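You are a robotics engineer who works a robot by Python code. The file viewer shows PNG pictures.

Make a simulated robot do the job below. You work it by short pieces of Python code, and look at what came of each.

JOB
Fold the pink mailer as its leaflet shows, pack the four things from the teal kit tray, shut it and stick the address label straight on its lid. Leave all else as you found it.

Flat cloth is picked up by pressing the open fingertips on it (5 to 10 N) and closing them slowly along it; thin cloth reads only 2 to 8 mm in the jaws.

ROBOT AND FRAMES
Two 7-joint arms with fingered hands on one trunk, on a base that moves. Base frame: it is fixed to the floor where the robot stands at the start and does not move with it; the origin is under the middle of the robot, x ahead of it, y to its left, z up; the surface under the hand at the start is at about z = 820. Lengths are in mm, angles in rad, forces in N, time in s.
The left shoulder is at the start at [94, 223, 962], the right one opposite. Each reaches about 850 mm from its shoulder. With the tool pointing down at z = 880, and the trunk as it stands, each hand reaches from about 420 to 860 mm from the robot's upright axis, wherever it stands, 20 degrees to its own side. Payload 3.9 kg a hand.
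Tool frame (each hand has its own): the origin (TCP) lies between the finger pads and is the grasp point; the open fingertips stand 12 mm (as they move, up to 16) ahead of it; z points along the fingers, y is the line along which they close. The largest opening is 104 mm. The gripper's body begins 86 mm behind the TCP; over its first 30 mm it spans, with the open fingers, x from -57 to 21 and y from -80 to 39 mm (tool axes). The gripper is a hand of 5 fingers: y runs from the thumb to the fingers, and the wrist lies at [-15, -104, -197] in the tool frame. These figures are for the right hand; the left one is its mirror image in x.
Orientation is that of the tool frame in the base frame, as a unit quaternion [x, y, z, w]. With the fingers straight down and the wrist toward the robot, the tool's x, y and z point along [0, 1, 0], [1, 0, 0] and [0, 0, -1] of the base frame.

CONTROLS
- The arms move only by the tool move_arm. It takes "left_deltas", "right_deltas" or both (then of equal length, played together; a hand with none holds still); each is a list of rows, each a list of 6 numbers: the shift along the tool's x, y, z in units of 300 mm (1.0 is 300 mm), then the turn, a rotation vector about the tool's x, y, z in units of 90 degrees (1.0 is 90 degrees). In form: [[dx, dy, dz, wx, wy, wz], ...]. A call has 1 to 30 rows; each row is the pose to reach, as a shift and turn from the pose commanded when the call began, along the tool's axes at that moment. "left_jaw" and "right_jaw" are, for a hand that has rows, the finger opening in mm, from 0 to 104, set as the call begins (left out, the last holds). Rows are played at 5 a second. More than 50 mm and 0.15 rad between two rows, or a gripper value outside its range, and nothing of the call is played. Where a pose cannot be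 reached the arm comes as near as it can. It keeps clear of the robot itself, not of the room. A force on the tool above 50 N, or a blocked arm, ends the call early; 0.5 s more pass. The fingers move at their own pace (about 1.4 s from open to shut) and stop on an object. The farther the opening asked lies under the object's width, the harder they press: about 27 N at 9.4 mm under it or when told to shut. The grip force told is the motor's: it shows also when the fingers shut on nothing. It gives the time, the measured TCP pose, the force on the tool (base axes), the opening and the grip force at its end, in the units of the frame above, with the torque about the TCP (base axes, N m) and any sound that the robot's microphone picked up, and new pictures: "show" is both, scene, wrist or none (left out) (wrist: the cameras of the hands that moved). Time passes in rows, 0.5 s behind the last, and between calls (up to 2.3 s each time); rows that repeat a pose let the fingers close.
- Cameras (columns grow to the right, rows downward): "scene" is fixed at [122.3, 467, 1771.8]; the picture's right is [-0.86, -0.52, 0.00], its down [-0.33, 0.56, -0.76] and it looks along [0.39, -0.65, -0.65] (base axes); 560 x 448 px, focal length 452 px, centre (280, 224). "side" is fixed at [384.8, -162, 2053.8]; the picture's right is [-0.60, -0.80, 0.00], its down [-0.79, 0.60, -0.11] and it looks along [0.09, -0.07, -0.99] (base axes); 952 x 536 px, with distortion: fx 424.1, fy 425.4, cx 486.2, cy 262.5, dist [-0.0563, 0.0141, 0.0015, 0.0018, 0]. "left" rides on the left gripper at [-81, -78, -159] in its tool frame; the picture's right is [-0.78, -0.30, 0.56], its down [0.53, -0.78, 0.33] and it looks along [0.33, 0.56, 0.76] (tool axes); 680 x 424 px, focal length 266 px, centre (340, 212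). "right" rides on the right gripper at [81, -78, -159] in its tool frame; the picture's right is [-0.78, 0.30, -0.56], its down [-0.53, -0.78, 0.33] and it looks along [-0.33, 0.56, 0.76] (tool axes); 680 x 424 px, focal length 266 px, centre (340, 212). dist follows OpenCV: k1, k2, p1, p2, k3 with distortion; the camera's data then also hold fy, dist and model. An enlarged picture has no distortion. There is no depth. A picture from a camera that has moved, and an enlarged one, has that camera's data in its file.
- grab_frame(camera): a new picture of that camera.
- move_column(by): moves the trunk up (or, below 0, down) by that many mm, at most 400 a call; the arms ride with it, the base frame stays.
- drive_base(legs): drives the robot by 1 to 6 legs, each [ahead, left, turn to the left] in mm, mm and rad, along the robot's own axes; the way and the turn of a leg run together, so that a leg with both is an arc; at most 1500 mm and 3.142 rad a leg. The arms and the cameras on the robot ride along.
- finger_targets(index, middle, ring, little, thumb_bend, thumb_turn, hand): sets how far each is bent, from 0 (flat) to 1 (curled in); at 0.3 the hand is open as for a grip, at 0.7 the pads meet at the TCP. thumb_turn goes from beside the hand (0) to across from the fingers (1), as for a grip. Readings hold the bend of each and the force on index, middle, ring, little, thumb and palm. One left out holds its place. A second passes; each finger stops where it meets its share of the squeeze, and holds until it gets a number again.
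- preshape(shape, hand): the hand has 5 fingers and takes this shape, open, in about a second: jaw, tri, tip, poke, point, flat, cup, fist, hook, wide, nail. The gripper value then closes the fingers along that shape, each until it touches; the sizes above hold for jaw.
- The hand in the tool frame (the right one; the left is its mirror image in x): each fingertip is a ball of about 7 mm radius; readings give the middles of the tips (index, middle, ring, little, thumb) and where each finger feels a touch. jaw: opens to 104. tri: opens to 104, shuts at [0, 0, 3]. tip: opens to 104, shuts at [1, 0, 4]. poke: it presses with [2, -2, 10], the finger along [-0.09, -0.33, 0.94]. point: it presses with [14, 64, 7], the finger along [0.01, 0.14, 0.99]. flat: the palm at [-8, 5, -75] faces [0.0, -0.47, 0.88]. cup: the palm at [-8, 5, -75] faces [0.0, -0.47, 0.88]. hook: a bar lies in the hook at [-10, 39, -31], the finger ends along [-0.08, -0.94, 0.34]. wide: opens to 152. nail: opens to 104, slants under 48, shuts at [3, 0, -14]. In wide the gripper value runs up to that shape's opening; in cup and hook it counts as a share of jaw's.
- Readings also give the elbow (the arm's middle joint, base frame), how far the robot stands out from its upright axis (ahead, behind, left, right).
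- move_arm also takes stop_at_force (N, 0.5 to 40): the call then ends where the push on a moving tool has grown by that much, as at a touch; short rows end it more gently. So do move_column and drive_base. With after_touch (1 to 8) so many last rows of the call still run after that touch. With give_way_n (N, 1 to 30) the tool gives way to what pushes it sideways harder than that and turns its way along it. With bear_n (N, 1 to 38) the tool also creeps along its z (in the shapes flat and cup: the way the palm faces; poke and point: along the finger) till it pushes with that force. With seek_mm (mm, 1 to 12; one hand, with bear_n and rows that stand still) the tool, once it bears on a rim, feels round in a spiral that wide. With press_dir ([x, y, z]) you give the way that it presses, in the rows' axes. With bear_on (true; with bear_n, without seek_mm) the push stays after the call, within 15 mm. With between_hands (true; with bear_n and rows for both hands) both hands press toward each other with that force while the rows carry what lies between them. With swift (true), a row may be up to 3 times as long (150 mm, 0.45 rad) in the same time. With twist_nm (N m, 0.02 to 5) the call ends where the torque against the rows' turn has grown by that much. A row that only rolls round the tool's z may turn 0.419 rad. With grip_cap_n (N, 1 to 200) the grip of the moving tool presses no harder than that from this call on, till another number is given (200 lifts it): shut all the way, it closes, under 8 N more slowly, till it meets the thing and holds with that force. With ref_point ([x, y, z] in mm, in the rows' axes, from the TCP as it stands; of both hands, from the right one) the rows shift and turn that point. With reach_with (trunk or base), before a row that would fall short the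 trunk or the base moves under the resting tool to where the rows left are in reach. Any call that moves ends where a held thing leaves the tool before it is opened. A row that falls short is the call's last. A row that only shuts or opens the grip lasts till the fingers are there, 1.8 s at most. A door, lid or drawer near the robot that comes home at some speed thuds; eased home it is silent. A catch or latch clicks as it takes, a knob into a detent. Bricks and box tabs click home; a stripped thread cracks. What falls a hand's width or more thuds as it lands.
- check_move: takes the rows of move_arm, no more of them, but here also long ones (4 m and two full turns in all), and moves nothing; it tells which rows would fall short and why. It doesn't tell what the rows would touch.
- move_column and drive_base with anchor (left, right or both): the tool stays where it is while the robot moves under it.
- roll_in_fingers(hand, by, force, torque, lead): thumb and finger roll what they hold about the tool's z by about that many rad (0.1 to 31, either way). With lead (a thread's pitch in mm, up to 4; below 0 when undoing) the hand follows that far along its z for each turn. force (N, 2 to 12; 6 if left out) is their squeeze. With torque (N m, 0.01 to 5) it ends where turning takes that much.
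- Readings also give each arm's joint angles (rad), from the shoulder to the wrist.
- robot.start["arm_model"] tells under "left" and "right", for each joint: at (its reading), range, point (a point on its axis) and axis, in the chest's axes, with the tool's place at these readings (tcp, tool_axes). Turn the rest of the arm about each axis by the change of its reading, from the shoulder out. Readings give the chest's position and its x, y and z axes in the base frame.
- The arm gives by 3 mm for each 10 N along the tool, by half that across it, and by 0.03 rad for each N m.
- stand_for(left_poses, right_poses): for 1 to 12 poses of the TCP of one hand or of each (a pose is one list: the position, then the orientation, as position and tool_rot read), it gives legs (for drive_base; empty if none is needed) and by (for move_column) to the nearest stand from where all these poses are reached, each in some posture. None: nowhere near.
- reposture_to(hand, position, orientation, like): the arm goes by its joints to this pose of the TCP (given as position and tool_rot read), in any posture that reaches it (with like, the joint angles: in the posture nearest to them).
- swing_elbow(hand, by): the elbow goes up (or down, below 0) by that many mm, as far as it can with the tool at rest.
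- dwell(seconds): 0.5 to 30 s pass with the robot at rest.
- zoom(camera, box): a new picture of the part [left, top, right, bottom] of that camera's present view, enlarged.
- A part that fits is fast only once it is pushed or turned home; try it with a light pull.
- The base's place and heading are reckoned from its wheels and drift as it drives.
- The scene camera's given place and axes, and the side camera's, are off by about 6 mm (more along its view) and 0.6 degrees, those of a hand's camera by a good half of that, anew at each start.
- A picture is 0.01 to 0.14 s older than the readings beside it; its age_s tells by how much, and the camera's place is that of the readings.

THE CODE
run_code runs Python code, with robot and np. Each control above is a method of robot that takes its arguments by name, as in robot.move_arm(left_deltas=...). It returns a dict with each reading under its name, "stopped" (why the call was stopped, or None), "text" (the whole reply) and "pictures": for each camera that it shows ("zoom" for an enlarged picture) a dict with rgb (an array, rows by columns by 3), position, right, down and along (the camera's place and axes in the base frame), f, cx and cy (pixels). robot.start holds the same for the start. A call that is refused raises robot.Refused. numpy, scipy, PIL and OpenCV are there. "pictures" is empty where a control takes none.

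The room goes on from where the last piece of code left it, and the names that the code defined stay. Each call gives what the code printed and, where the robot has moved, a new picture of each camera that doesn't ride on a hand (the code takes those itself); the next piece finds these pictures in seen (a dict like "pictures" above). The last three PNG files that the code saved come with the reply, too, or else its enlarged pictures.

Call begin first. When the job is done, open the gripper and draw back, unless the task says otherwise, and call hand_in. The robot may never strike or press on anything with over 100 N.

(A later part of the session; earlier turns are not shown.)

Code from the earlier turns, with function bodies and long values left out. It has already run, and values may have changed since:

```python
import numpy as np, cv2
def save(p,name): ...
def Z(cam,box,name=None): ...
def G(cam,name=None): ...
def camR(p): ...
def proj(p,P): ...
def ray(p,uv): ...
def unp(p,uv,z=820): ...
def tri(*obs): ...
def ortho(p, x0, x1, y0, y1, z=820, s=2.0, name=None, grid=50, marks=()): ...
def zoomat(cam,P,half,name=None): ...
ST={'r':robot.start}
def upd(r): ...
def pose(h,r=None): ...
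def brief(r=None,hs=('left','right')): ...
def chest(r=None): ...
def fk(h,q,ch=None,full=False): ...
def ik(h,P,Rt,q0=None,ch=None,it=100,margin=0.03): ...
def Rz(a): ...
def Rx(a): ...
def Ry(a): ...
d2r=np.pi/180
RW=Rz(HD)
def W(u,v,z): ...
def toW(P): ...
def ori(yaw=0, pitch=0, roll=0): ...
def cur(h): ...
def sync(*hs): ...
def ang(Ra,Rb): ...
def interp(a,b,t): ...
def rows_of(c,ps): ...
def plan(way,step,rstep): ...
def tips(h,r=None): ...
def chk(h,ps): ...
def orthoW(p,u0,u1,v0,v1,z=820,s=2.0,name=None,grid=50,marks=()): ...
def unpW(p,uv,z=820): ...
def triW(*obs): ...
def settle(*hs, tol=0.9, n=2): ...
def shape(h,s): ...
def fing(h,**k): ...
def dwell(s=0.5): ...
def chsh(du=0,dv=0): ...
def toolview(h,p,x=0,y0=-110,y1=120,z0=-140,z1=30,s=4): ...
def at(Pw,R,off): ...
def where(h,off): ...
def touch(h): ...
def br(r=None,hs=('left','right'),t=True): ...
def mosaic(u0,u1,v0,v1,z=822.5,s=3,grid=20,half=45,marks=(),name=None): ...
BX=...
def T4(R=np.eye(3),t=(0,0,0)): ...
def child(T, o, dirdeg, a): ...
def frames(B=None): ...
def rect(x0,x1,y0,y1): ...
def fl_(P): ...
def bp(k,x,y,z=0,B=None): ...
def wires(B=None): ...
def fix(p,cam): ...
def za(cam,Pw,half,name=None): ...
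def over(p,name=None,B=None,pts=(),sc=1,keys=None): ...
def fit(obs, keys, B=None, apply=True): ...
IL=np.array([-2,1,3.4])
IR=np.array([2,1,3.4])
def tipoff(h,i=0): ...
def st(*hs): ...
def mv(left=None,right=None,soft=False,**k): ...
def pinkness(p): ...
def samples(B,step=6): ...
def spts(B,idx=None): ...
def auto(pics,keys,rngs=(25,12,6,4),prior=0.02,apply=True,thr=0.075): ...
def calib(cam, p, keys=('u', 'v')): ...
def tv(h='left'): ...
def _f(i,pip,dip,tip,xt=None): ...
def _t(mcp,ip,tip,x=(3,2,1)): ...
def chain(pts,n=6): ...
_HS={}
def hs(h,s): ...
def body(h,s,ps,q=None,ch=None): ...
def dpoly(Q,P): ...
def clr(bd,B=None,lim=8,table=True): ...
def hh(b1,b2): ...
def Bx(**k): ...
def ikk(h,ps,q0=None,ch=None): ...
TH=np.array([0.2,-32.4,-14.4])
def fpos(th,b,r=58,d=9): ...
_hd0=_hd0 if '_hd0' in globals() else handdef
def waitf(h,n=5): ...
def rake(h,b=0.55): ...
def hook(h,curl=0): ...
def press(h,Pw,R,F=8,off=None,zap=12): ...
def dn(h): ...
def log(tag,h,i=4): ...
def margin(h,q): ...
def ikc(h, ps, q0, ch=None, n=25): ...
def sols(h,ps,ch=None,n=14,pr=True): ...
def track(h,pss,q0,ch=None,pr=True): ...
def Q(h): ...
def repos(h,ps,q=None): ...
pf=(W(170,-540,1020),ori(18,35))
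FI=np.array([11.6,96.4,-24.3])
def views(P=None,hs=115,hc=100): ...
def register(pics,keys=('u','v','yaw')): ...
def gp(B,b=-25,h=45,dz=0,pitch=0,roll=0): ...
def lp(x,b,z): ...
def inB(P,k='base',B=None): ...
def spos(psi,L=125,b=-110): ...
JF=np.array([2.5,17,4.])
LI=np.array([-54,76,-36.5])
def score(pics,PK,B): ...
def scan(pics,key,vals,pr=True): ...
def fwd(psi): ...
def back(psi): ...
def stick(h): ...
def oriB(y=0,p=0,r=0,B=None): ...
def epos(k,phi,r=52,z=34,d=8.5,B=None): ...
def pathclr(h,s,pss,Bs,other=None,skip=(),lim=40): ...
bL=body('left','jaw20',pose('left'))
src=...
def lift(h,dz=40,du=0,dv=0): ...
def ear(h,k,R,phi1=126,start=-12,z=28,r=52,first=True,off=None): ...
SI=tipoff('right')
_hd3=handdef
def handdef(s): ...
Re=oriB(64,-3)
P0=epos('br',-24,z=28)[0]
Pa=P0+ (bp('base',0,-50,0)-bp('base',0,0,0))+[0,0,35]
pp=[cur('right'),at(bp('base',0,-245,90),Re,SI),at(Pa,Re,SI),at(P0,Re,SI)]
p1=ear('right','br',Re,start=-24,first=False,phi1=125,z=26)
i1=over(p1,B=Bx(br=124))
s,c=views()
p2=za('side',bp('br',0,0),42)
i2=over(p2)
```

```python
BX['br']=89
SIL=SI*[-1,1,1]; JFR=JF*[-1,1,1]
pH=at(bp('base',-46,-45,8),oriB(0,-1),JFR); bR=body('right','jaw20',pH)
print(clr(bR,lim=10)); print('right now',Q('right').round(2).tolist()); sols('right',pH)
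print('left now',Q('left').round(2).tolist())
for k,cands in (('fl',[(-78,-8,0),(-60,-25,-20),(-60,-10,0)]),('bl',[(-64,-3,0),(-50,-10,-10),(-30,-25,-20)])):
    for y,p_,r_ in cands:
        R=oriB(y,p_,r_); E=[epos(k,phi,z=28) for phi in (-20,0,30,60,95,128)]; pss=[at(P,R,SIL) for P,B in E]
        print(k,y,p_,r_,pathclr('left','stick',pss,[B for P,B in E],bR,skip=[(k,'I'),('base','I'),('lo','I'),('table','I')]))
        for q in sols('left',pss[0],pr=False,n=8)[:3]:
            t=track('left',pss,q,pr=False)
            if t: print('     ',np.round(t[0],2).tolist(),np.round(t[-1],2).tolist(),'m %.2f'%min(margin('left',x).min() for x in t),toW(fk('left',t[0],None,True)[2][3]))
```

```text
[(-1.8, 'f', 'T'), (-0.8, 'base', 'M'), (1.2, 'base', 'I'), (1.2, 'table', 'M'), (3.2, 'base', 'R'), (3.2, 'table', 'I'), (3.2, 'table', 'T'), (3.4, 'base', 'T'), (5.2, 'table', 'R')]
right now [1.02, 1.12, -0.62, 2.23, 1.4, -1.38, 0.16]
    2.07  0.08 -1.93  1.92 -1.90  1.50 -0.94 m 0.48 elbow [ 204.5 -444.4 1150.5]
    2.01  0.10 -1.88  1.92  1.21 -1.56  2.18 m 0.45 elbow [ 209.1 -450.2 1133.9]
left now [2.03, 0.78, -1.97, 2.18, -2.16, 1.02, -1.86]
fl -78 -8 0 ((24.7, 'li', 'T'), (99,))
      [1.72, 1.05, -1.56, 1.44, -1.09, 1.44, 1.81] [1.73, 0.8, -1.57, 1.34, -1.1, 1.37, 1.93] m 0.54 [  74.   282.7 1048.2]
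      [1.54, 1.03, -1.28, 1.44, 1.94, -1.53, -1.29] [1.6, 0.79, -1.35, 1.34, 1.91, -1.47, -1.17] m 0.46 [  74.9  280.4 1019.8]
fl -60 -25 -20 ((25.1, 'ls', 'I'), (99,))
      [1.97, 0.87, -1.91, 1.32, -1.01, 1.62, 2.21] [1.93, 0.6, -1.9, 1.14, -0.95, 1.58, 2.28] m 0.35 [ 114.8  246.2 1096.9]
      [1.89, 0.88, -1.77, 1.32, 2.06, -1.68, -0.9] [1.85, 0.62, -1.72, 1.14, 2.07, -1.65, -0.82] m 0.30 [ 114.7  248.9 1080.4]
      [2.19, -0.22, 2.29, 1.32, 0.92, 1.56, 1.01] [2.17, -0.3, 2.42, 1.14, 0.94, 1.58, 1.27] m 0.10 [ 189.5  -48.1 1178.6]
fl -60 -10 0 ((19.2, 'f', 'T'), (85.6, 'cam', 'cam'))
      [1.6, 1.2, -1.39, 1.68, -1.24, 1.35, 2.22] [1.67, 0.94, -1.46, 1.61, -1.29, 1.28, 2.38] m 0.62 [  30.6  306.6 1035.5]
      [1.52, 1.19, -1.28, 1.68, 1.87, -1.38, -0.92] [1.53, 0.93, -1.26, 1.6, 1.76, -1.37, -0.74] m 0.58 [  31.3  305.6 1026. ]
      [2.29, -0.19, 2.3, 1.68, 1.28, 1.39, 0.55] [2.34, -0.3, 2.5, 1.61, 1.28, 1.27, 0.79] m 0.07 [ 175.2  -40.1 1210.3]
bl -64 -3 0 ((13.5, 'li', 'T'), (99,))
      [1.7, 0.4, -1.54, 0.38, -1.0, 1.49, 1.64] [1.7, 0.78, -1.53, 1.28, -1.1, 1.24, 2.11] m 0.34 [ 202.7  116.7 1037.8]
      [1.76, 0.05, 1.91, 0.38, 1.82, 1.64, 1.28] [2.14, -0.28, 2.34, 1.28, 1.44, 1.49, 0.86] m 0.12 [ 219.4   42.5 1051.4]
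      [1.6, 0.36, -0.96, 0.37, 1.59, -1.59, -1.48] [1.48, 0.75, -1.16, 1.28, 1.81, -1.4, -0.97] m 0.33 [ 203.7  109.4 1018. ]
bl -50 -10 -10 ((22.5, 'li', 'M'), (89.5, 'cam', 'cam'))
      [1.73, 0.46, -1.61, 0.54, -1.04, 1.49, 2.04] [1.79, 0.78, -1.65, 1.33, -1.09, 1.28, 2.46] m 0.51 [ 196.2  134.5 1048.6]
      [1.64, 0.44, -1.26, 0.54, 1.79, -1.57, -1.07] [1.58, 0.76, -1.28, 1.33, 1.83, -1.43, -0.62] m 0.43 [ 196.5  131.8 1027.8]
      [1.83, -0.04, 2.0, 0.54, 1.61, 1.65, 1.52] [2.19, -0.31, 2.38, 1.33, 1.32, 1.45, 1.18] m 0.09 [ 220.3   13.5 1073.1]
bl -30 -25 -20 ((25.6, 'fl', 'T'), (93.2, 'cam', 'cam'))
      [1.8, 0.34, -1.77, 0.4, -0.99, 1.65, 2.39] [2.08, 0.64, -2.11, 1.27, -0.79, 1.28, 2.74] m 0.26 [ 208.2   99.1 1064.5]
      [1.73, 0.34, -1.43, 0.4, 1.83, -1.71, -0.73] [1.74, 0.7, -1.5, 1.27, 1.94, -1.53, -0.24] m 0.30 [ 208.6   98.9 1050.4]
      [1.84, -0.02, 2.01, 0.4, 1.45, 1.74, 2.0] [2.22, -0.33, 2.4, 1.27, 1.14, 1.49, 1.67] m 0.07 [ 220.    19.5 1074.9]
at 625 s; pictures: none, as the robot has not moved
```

```python
src=r'''
def pclr(h,s,pp,lim=40,n=6,other=None):
    pp=[cur(h)]+[(cur(h)[0] if p[0] is None else p[0],cur(h)[1] if p[1] is None else p[1]) for p in pp]; o=[]
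    for a_,b_ in zip(pp[:-1],pp[1:]):
        bs=[body(h,s,interp(a_,b_,t)) for t in np.linspace(0,1,n)]
        o.append(min([(clr(b,lim=lim)[:1] or [(99,)])[0] for b in bs]))
        if other is not None: o.append(min(hh(b,other) for b in bs))
    print(h,'clear',o); return min(x[0] for x in o)
def hold(h,a,b,F=18,pitch=-1,w=20,yaw=0):
    # fingers on the base inside the front wall, thumb outside
    off=np.array([2.5 if h=='left' else -2.5,7+w/2,4.]); R=oriB(yaw,pitch); P=bp('base',a,b,1)
    mv(quiet=True,step=25,hold=5,**{h:at(P+[0,0,95],R,off),h[0]+'j':w+14}); st(h)
    mv(quiet=True,step=12,**{h:at(P+[0,0,22],R,off)}); mv(quiet=True,hold=3,**{h:(None,None),h[0]+'j':w})
    mv(quiet=True,step=2,stop_at_force=3,**{h:at(P,R,off)})
    mv(hold=8,bear_n=F,bear_on=True,press_dir=dn(h),**{h:(None,None)})
'''
open('h16.py','a').write(src); exec(src)
lift('left',10); mv(left=(None,None),lj=34,hold=3,quiet=True); lift('left',100)
mv(left=(W(330,130,1080),oriB(-20,-5)),quiet=True)
stick('left'); SIL=tipoff('left')
Rf=oriB(-78,-8); pf=(W(330,150,1040),oriB(-50,-8))
q=ikc('left',pf,[1.54,1.03,-1.28,1.44,1.94,-1.53,-1.0]); print(q.round(2).tolist())
repos('left',pf,q)
mv(right=(cur('right')[0]+W(-40,-30,90),None),quiet=True)
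shape('right','jaw')
pp=[(W(230,-330,1000),oriB(25,0)),at(bp('base',-46,-45,110),oriB(0,-1),JFR)]
pclr('right','jaw50',pp); chk('right',pp)
```

```text
Traceback (most recent call last):
  File "code86", line 19, in <module>
    lift('left',10); mv(left=(None,None),lj=34,hold=3,quiet=True); lift('left',100)
    ~~~~^^^^^^^^^^^
RuntimeError: stopped in row 1 (left hand): the held thing left the tool; the commanded pose is now the measured one
at 626 s; pictures: scene, side
```

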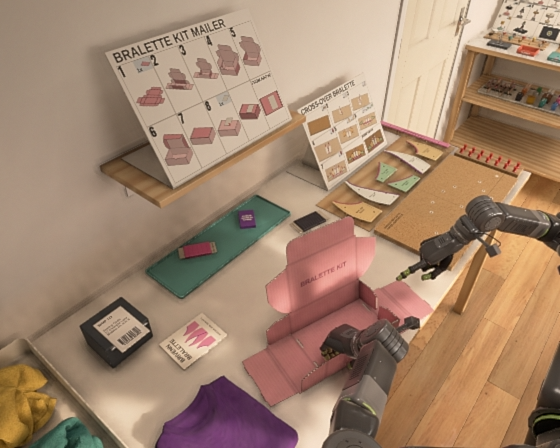

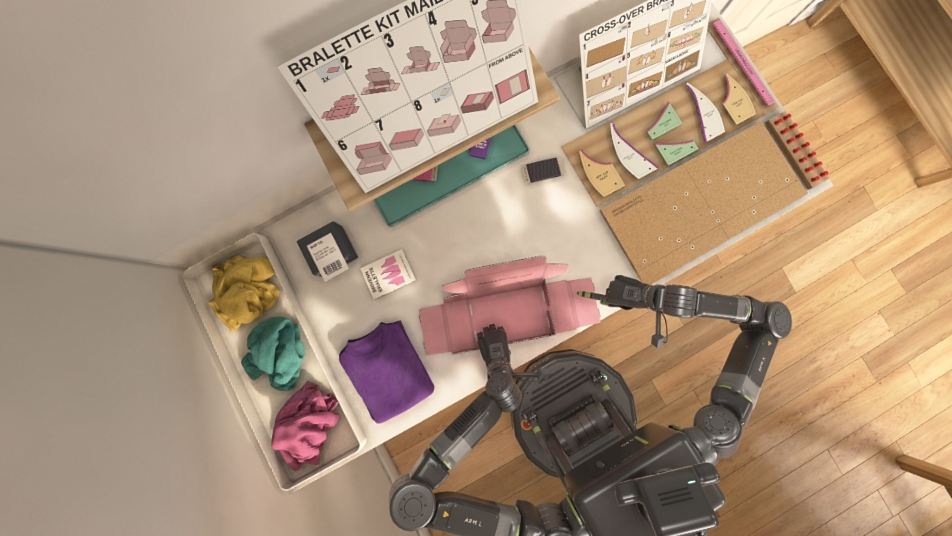

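```python
src=r'''
def lift(h,dz=40,du=0,dv=0):
    import io,contextlib
    sync(h); tg=(pose(h)[0]+W(du,dv,dz),pose(h)[1])
    for k in range(4):
        with contextlib.redirect_stdout(io.StringIO()): r=mv(quiet=True,soft=True,step=15,**{h:tg})
        if r.get('stopped') and 'left the tool' not in r['stopped']: br(); raise RuntimeError(r['stopped'])
        if np.linalg.norm(pose(h)[0]-tg[0])<3: break
        sync(h)
'''
open('h16.py','a').write(src); exec(src)
lift('left',10); mv(left=(None,None),lj=34,hold=3,quiet=True); lift('left',100)
mv(left=(W(330,130,1080),oriB(-20,-5)),quiet=True)
stick('left'); SIL=tipoff('left')
Rf=oriB(-78,-8); pf=(W(330,150,1040),oriB(-50,-8))
q=ikc('left',pf,[1.54,1.03,-1.28,1.44,1.94,-1.53,-1.0]); print(q.round(2).tolist())
repos('left',pf,q)
mv(right=(cur('right')[0]+W(-40,-30,90),None),quiet=True)
shape('right','jaw')
pp=[(W(230,-330,1000),oriB(25,0)),at(bp('base',-46,-45,110),oriB(0,-1),JFR)]
pclr('right','jaw50',pp); chk('right',pp)
```

```text
!! off target left 67.0 0.093
L [ 322.    71.7 1048.1] F [ 0.8 -0.7 -0.9] w 33.8 ff [0.0, 0.0, 0.0, 0.0, 0.0, 0.1]  
  >> left hand out of reach, approached as far as the arm can: row 7 (row 7: joint 7 at its end (1 is at the shoulder); short by 8.0 mm and 0.017 rad)
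L [ 322.    71.7 1048.1] F [ 0.8 -0.7 -0.9] w 33.8 ff [0.0, 0.0, 0.0, 0.0, 0.0, 0.1]  
R [ 255.2 -434.2  872.5] F [-0.2 -0.   0.1] w 50.9 ff [0.0, 0.1, 0.1, 0.0, 0.0, 0.0] err [2.  0.8 0.8] 
  >> left hand out of reach, approached as far as the arm can: row 7 (row 7: joint 7 at its end (1 is at the shoulder); short by 8.0 mm and 0.017 rad)
Traceback (most recent call last):
  File "code87", line 14, in <module>
    mv(left=(W(330,130,1080),oriB(-20,-5)),quiet=True)
    ~~^^^^^^^^^^^^^^^^^^^^^^^^^^^^^^^^^^^^^^^^^^^^^^^^
RuntimeError: short of reach
at 633 s; pictures: scene, side
```

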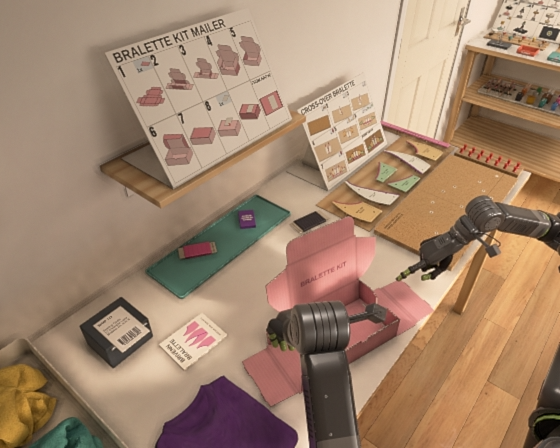

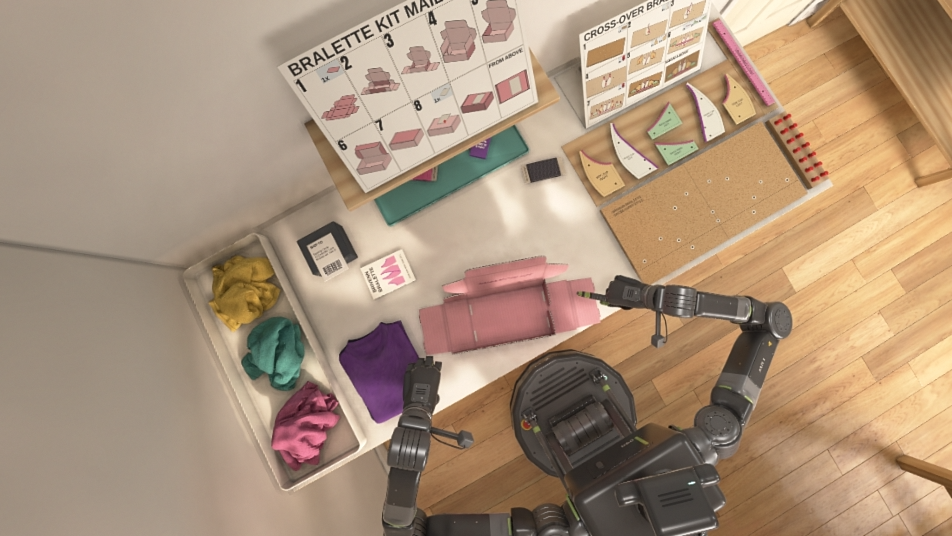

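```python
sync('left')
mv(left=(W(260,130,1080),ori(-20,0)),quiet=True)
stick('left'); SIL=tipoff('left')
pf=(W(270,120,1080),ori(-45,-5))
q=ikc('left',pf,[1.54,1.3,-1.0,1.9,1.7,-1.3,-0.3]); print(q.round(2).tolist())
repos('left',pf,q)
mv(right=(cur('right')[0]+W(-40,-30,90),None),quiet=True)
shape('right','jaw')
pp=[(W(230,-330,1000),oriB(25,0)),at(bp('base',-46,-45,110),oriB(0,-1),JFR)]
pclr('right','jaw50',pp); chk('right',pp)
```

```text
[[-12.1, 96.1, -24.6], [10.3, -7.1, -57.2], [25.1, -10.6, -61.3], [36.8, -10.1, -68.1], [-18.0, 30.8, -28.2]]
[2.11, 1.23, -1.25, 1.72, 1.93, -1.65, -0.15]
L [ 270.8  120.9 1080.1] F [-0.6 -0.3  0.1] w 50.2 ff [0.0, 0.0, 0.0, 0.0, 0.0, 0.0] err [0.8 0.9 0.1] 
   q [2.07, 1.23, -1.18, 1.73, 1.93, -1.68, -0.14] elbow [  14.5  313.2 1098.3]
right clear [(99,), (99,)]
every row is in reach
right fingertips at the last pose, as now bent (base frame): [[311.0, -241.0, 934.0], [299.0, -255.0, 931.0], [294.0, -270.0, 935.0], [284.0, -283.0, 953.0], [202.0, -194.0, 936.0]]
at 650 s; pictures: scene, side
```

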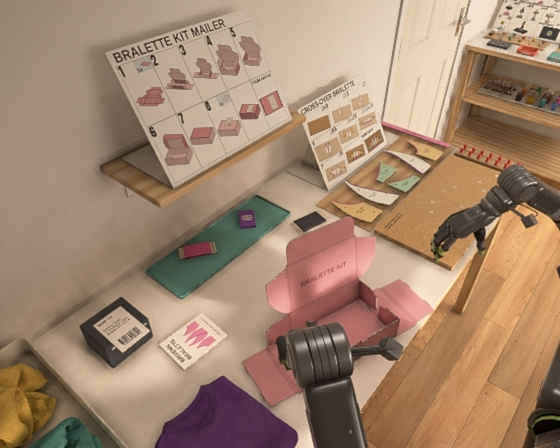

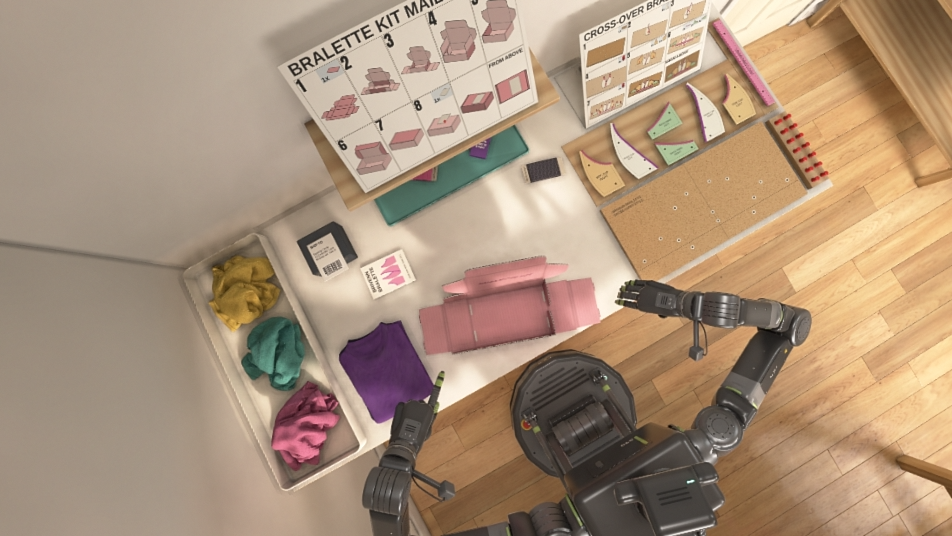

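```python
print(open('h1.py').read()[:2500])
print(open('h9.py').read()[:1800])
print(SI,SIL,JF,JFR,FI,LI,IL,IR,TH)
s,c=views()
over(s,'a.png'); over(c,'b.png')
br()
```

```text
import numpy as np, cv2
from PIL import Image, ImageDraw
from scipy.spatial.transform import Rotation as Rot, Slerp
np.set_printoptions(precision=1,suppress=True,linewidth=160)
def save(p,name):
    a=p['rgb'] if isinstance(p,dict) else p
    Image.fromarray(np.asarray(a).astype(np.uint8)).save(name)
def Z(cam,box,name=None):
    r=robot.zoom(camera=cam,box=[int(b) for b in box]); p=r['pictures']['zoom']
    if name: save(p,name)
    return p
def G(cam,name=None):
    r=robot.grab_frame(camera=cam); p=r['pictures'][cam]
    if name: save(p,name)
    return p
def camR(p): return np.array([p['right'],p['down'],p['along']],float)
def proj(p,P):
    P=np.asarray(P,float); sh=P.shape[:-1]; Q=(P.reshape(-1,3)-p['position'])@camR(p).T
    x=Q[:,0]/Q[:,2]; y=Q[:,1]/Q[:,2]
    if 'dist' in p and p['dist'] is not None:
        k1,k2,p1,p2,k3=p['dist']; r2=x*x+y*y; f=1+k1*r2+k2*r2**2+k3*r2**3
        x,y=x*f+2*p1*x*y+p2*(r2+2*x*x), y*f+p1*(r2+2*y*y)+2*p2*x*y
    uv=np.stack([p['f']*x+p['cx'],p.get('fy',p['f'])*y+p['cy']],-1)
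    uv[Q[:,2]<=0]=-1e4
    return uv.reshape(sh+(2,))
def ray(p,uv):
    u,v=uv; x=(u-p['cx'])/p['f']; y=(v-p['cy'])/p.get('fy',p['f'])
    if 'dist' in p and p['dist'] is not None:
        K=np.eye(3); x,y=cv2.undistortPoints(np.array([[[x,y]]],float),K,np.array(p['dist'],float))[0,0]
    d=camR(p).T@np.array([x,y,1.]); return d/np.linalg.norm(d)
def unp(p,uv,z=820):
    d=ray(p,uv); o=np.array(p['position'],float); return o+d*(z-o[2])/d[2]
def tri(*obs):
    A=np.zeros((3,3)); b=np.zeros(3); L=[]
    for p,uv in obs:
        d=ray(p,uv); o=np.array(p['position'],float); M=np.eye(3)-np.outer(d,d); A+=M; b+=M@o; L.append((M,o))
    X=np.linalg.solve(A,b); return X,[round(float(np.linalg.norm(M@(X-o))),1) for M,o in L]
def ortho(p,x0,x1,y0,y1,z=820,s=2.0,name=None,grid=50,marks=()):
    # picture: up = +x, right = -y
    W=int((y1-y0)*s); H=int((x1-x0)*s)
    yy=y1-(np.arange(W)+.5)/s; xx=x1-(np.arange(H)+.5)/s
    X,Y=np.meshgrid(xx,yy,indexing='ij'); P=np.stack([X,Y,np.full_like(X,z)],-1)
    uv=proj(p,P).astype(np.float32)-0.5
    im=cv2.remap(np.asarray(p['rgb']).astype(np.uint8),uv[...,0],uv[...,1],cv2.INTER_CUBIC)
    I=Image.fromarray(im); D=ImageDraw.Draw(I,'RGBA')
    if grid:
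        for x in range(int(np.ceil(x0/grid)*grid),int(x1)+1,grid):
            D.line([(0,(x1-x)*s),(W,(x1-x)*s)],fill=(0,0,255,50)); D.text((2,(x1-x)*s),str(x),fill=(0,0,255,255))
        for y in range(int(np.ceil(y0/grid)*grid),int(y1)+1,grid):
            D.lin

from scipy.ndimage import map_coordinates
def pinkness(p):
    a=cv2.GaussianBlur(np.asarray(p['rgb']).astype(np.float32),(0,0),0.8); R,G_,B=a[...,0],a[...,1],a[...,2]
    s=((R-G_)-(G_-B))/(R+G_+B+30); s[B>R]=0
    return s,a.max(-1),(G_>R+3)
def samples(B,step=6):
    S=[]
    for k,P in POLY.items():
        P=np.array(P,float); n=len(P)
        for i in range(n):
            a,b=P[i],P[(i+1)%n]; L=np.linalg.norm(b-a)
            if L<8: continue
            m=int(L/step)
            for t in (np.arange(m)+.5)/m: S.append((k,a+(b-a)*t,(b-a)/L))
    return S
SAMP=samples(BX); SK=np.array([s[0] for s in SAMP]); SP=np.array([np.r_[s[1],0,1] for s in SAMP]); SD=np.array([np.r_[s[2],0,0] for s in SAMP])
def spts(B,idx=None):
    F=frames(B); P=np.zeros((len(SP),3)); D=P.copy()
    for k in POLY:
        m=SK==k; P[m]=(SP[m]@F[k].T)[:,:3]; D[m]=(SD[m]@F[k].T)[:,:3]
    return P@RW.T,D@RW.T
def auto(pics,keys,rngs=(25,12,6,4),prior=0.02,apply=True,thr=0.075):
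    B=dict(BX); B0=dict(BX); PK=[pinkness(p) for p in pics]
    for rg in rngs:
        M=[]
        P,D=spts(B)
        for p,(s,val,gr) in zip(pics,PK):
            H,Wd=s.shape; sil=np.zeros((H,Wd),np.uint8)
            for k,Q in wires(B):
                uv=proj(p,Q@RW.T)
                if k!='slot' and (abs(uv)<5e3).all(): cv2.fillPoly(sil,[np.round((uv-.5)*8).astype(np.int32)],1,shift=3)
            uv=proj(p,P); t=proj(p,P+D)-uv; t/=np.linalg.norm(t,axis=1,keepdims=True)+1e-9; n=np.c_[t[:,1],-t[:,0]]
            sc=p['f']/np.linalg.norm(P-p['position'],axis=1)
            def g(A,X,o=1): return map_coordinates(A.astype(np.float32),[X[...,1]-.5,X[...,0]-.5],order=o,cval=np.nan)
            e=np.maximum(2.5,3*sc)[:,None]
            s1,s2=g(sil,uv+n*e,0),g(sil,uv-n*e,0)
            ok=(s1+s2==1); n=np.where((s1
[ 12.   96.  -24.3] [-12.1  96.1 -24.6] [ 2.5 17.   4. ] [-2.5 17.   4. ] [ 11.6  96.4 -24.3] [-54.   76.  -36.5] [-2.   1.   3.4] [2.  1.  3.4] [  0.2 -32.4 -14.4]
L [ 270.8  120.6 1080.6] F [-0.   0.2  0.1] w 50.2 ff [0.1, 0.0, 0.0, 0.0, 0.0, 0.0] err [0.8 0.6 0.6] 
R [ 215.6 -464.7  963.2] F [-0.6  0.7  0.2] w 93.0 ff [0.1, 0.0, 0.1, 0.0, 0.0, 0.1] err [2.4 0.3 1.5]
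at 650 s; pictures: a.png, b.png
```

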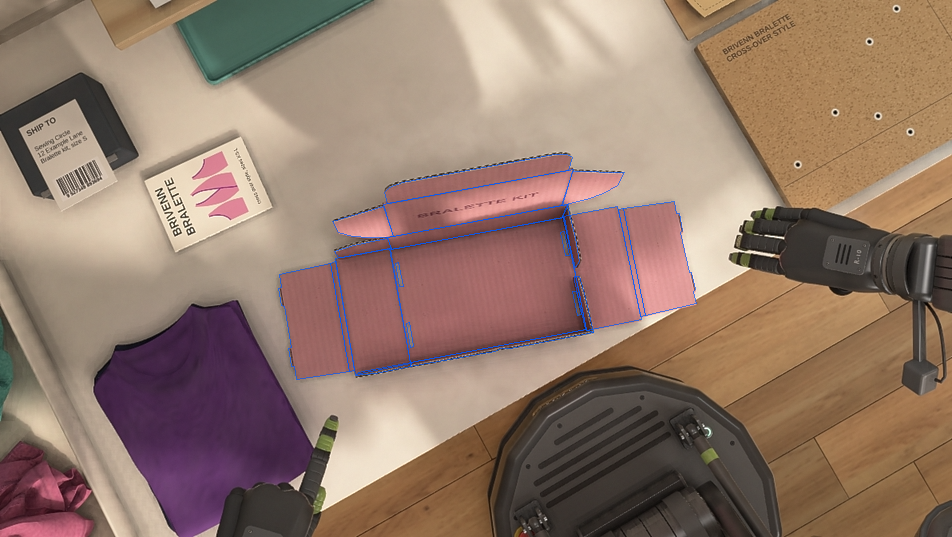

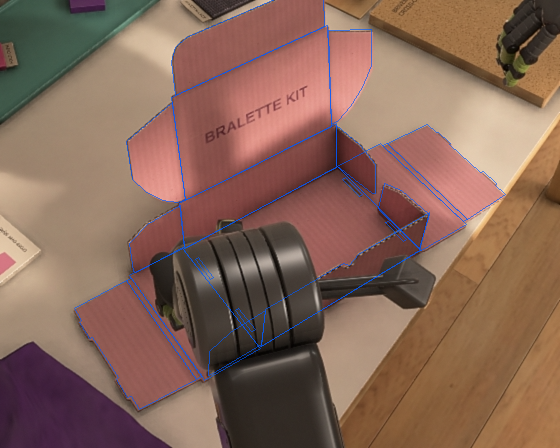

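```python
pp=[(W(230,-330,1000),oriB(25,0)), at(bp('base',-46,-45,110),oriB(0,-1),JFR)]
pclr('right','jaw90',pp)
mv(right=pp,rj=34)
hold('right',-46,-45)
print(Q('right').round(2), toW(ST['r']['right_elbow']))
s,c=views(); over(s,'a.png'); over(c,'b.png')
```

```text
right clear [(99,), (99,)]
R [ 281.5 -182.6  937.1] F [ 1.   0.6 -0.1] w 33.9 ff [0.0, 0.0, 0.0, 0.1, 0.0, 0.1] err [1.3 2.  1.3] 
R [ 281.6 -185.   834.7] F [-0.5 -1.2  2.7] w 20.8 ff [2.3, 0.0, 0.0, 0.1, 0.0, 0.0]   touch I:[ 9.8 17.4 12.1]@[ 301.  -181.4  822.3]
  STOP: stopped in row 10 (right hand): the force on the tool changed by as much as was asked; the commanded pose now 
R [ 283.3 -184.9  834.1] F [-0.2 -1.7 15.9] w 21.5 ff [10.1, 7.6, 0.0, 0.0, 0.0, 0.1]   touch I:[10.2 17.  10.7]@[ 302.7 -180.8  823.4] M:[-8.1 14.9 11.7]@[ 294.7 -197.4  822.3]
[ 1.9  0.1 -1.8  1.9  1.1 -1.7  2.1] [ 216.2 -461.5 1099.8]
at 664 s; pictures: scene, side, a.png, b.png
```

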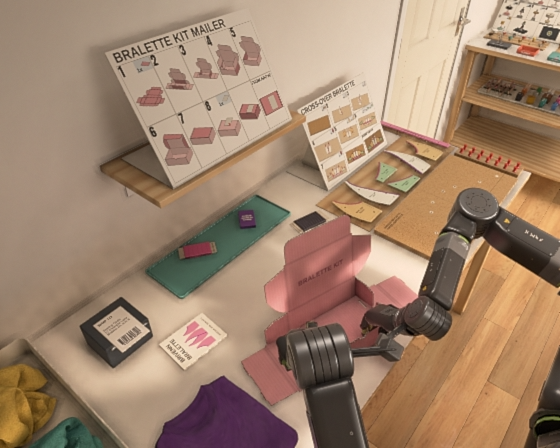

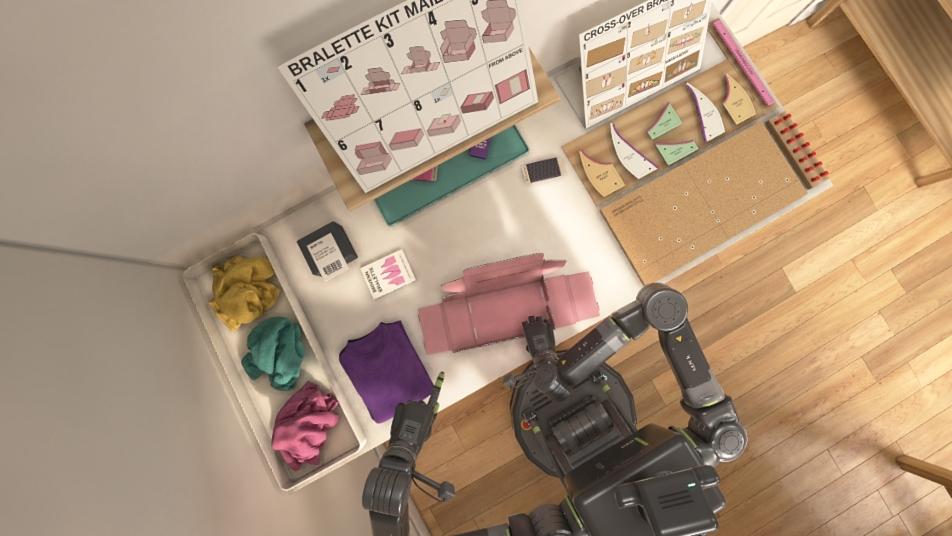

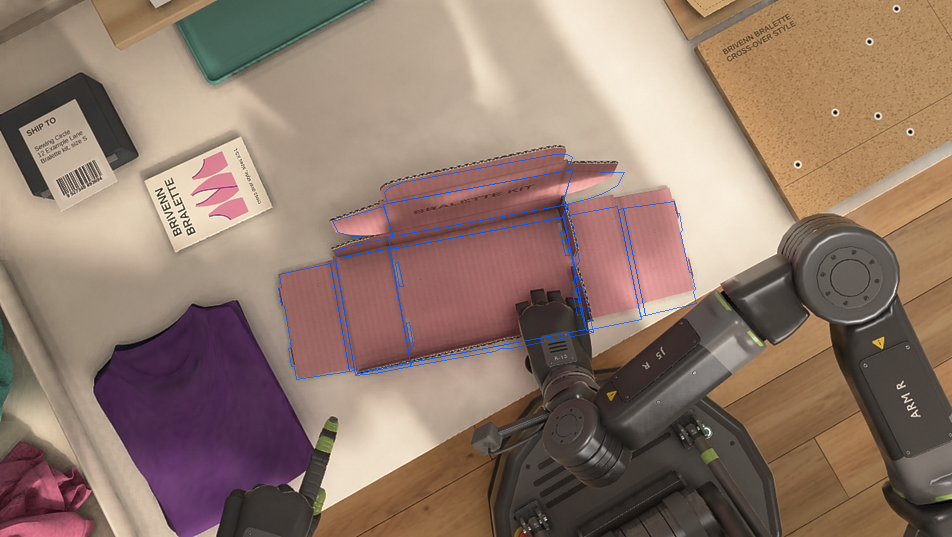

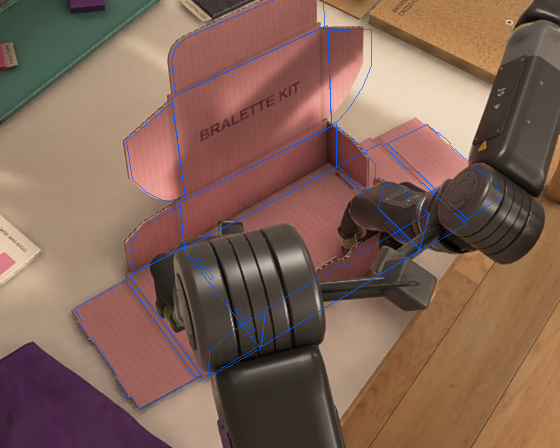

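```python
auto([s,c],['u','v','yaw']); auto([s,c],['u','v','yaw','f','b'],rngs=(6,4))
over(s,'a.png')
oth=body('right','jaw20',pose('right'),Q('right'))
R=oriB(-78,-8)
A=np.linspace(-12,126,12)
pss=[at(epos('fl',a,r=52,z=28)[0],R,SIL) for a in A]; Bs=[Bx(fl=a) for a in A]
print(pathclr('left','stick',pss,Bs,other=oth,skip=[('fl','I')]))
p0=pss[0]; pp=[(p0[0]+[0,0,65],R),p0]
pclr('left','stick',pp,other=oth)
chk('left',pp+pss[1:])
```

```text
fit {'u': 361.5, 'v': -167.2, 'yaw': -17.2} med res 1.20 [221, 174]
fit {'u': 361.8, 'v': -167.1, 'yaw': -17.0, 'f': 93.4, 'b': 81.0} med res 0.66 [353, 182]
((15.6, 'lo', 'I'), (99,))
left clear [(30.3, 'fl', 'I'), (99.4, 'I', 'cam'), (11.2, 'fl', 'I'), (109.8, 'I', 'cam')]
every row is in reach
left fingertips at the last pose, as now bent (base frame): [[352.0, -124.0, 847.0], [394.0, -34.0, 894.0], [410.0, -35.0, 899.0], [421.0, -38.0, 904.0], [361.0, -60.0, 858.0]]
at 664 s; pictures: scene, side, a.png
```

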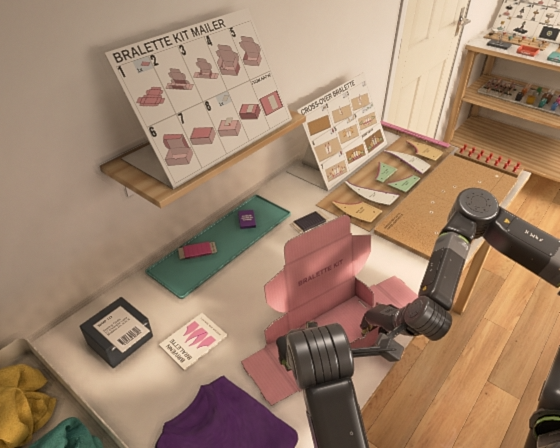

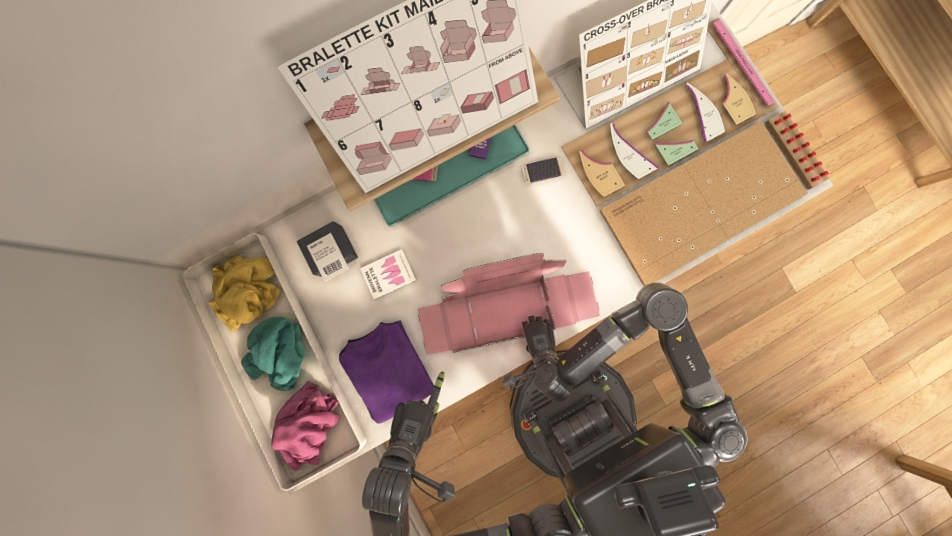

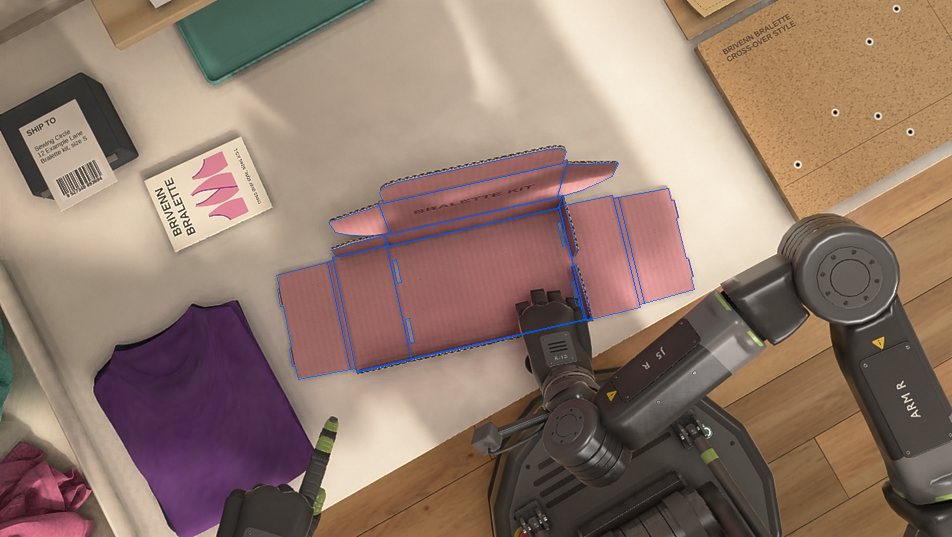

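```python
BX['f']=92
p1=ear('left','fl',R,off=SIL)
print(Q('left').round(2), toW(ST['r']['left_elbow']))
s,c=views()
scan([s],'fl',np.arange(60,121,2))
over(p1,'c.png',B=Bx(fl=126)); over(s,'a.png'); over(c,'b.png')
```

```text
57.0 [370.9 -21.  852.3] F [-0.3  1.3 -0.6] [1.2, 0.0, 0.0, 0.0, 0.1, 0.1] | other [-0.4 -0.9 17.2] [('I', [-12.0, 106.6, -29.4])]
126 [368.9 -86.7 857.2] F [0.8 0.1 1.2] [0.5, 0.0, 0.0, 0.1, 0.1, 0.0] | other [ 1.4  0.4 17.9] [('I', [-7.3, 111.8, -35.8])]
[ 1.6  0.8 -1.4  1.2  1.9 -1.5 -1.3] [ 127.9  237.5 1022.8]
scan fl 60.0
at 678 s; pictures: scene, side, c.png, a.png, b.png
```

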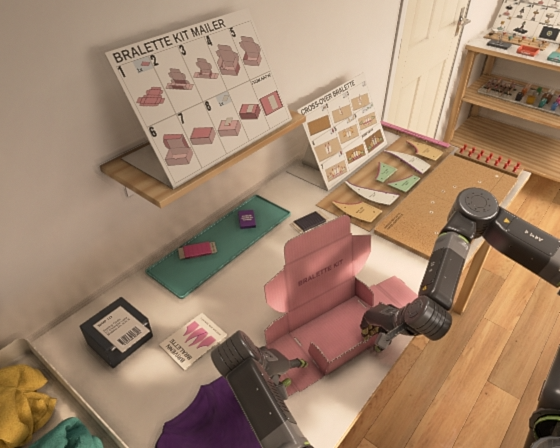

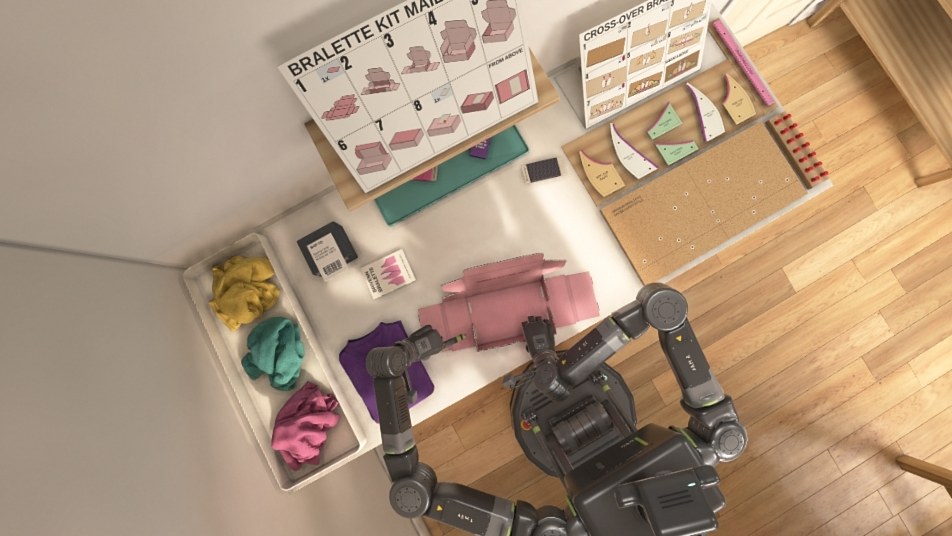

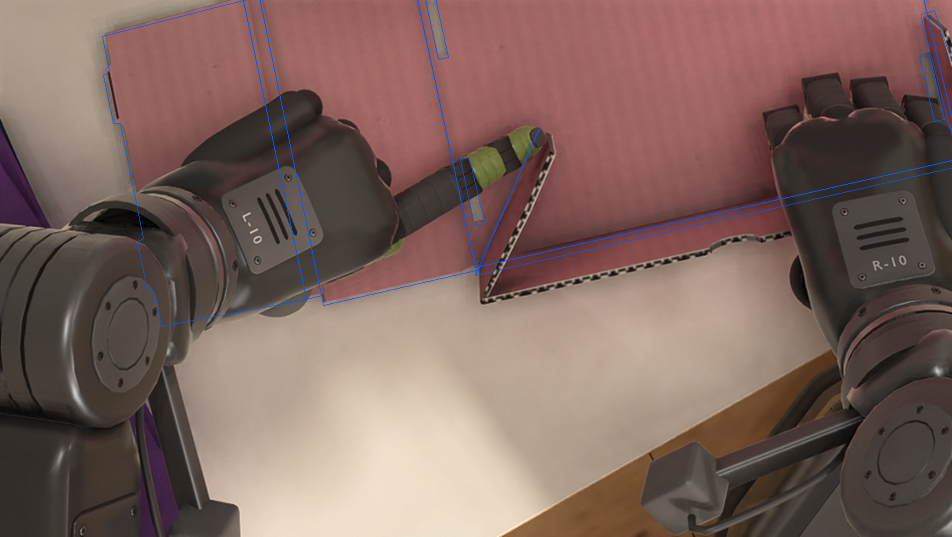

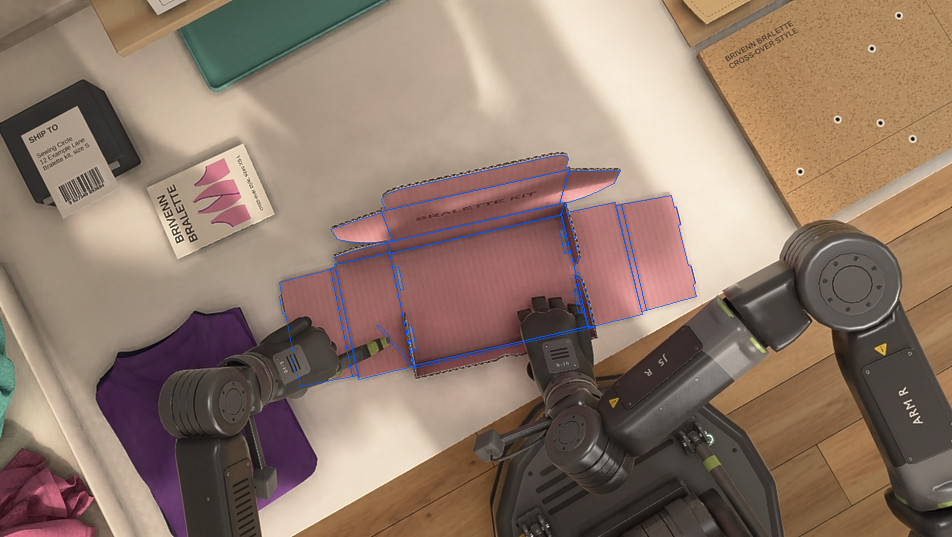

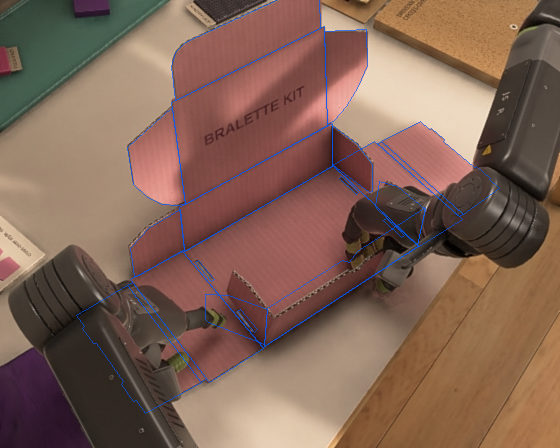

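```python
BX['fl']=90
scan([s,c],'f',np.arange(70,96,1))
s2=za('side',bp('fl',20,0),35); c2=za('scene',bp('fl',20,20),35)
over(s2,'a.png'); over(c2,'b.png')
```

```text
scan f 84.0
at 678 s; pictures: a.png, b.png
```

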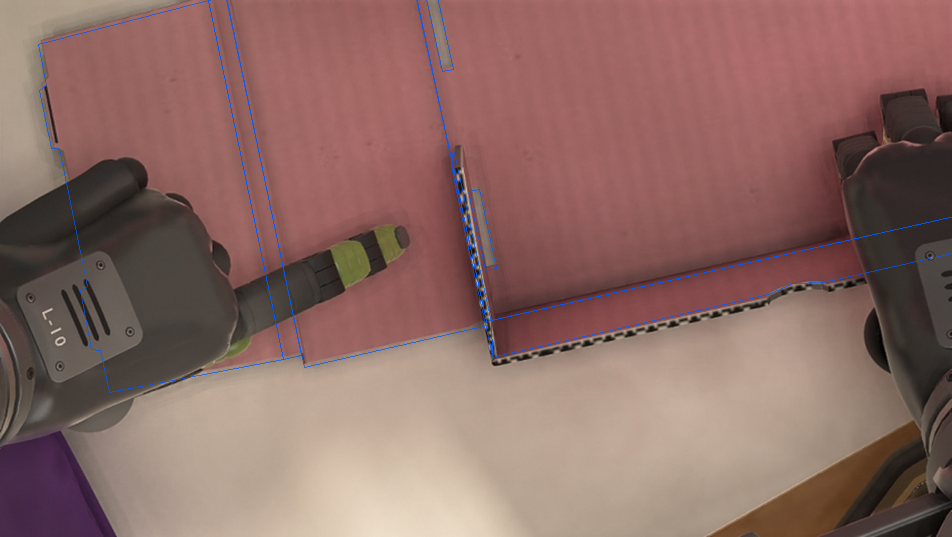

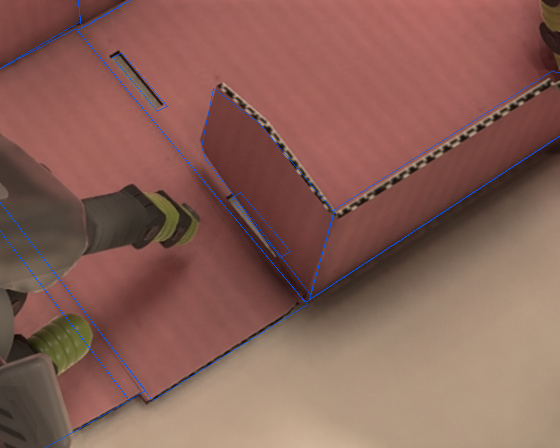

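```python
BX['fl']=91; BX['f']=83
oth=body('right','jaw20',pose('right'),Q('right'))
for R in (oriB(-64,-3),oriB(-50,-10,-10),oriB(-70,-6)):
    A=np.linspace(-24,125,14)
    pss=[at(epos('bl',a,r=52,z=26)[0],R,SIL) for a in A]; Bs=[Bx(bl=max(a,0)) for a in A]
    print(pathclr('left','stick',pss,Bs,other=oth,skip=[('bl','I')]), [ (int(a),[x for x in clr(body('left','stick',p),B,lim=10) if x[1]=='bl']) for a,p,B in zip(A,pss,Bs)][::2])
    p0=pss[0]; bdir=RW@Rz(BX['yaw']*d2r)@np.array([0,1,0.])
    c0=cur('left')
    pp=[(c0[0]+bdir*55+[0,0,35],R),(p0[0]+bdir*50+[0,0,35],R),p0]
    pclr('left','stick',pp,other=oth)
    chk('left',pp+pss[1:])
```

```text
((11.3, 'li', 'T'), (99,)) [(-24, [(7.9, 'bl', 'I')]), (-1, [(-7.4, 'bl', 'I')]), (21, [(-3.6, 'bl', 'I')]), (44, [(-0.6, 'bl', 'I')]), (67, [(0.9, 'bl', 'I')]), (90, [(0.8, 'bl', 'I')]), (113, [(0.8, 'bl', 'I')])]
left clear [(16.7, 'lo', 'I'), (162.8, 'I', 'I'), (21.1, 'bl', 'I'), (198.6, 'I', 'cam'), (7.9, 'bl', 'I'), (202.1, 'cam', 'cam')]
left hand would fall short: row 2, 3 (row 2: the arm is stretched; short by 21.0 mm and 0.0 rad; another posture of the arm reaches the last pose; with reach_with the robot looks for a place from which the rows are in reach)
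left fingertips at the last pose, as now bent (base frame): [[398.0, -145.0, 854.0], [417.0, -44.0, 893.0], [432.0, -41.0, 897.0], [444.0, -41.0, 902.0], [391.0, -81.0, 860.0]]
((14.9, 'lo', 'I'), (88.4, 'cam', 'cam')) [(-24, []), (-1, [(-4.0, 'bl', 'I')]), (21, [(-0.8, 'bl', 'I')]), (44, [(0.8, 'bl', 'I')]), (67, [(0.8, 'bl', 'I')]), (90, [(0.8, 'bl', 'I')]), (113, [(0.8, 'bl', 'I')])]
left clear [(16.7, 'lo', 'I'), (162.8, 'I', 'I'), (23.3, 'bl', 'I'), (212.6, 'cam', 'cam'), (10.7, 'bl', 'I'), (179.3, 'cam', 'cam')]
left hand would fall short: row 2 (row 2: the arm is stretched; short by 11.0 mm and 0.0 rad; another posture of the arm reaches the last pose; with reach_with the robot looks for a place from which the rows are in reach)
left fingertips at the last pose, as now bent (base frame): [[398.0, -145.0, 854.0], [402.0, -45.0, 900.0], [416.0, -39.0, 902.0], [429.0, -36.0, 905.0], [378.0, -85.0, 868.0]]
((14.9, 'lo', 'I'), (99,)) [(-24, []), (-1, [(-5.9, 'bl', 'I')]), (21, [(-2.6, 'bl', 'I')]), (44, [(-0.8, 'bl', 'I')]), (67, [(0.7, 'bl', 'I')]), (90, [(0.9, 'bl', 'I')]), (113, [(0.8, 'bl', 'I')])]
left clear [(16.7, 'lo', 'I'), (162.8, 'I', 'I'), (20.0, 'bl', 'I'), (192.1, 'I', 'cam'), (10.7, 'bl', 'I'), (215.3, 'cam', 'cam')]
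left hand would fall short: row 2, 3, 4 (row 2: the arm is stretched; short by 41.0 mm and 0.0 rad; another posture of the arm reaches the last pose; with reach_with the robot looks for a place from which the rows are in reach)
left fingertips at the last pose, as now bent (base frame): [[398.0, -145.0, 854.0], [428.0, -49.0, 898.0], [443.0, -47.0, 902.0], [455.0, -49.0, 907.0], [398.0, -81.0, 863.0]]
at 678 s; pictures: scene, side
```

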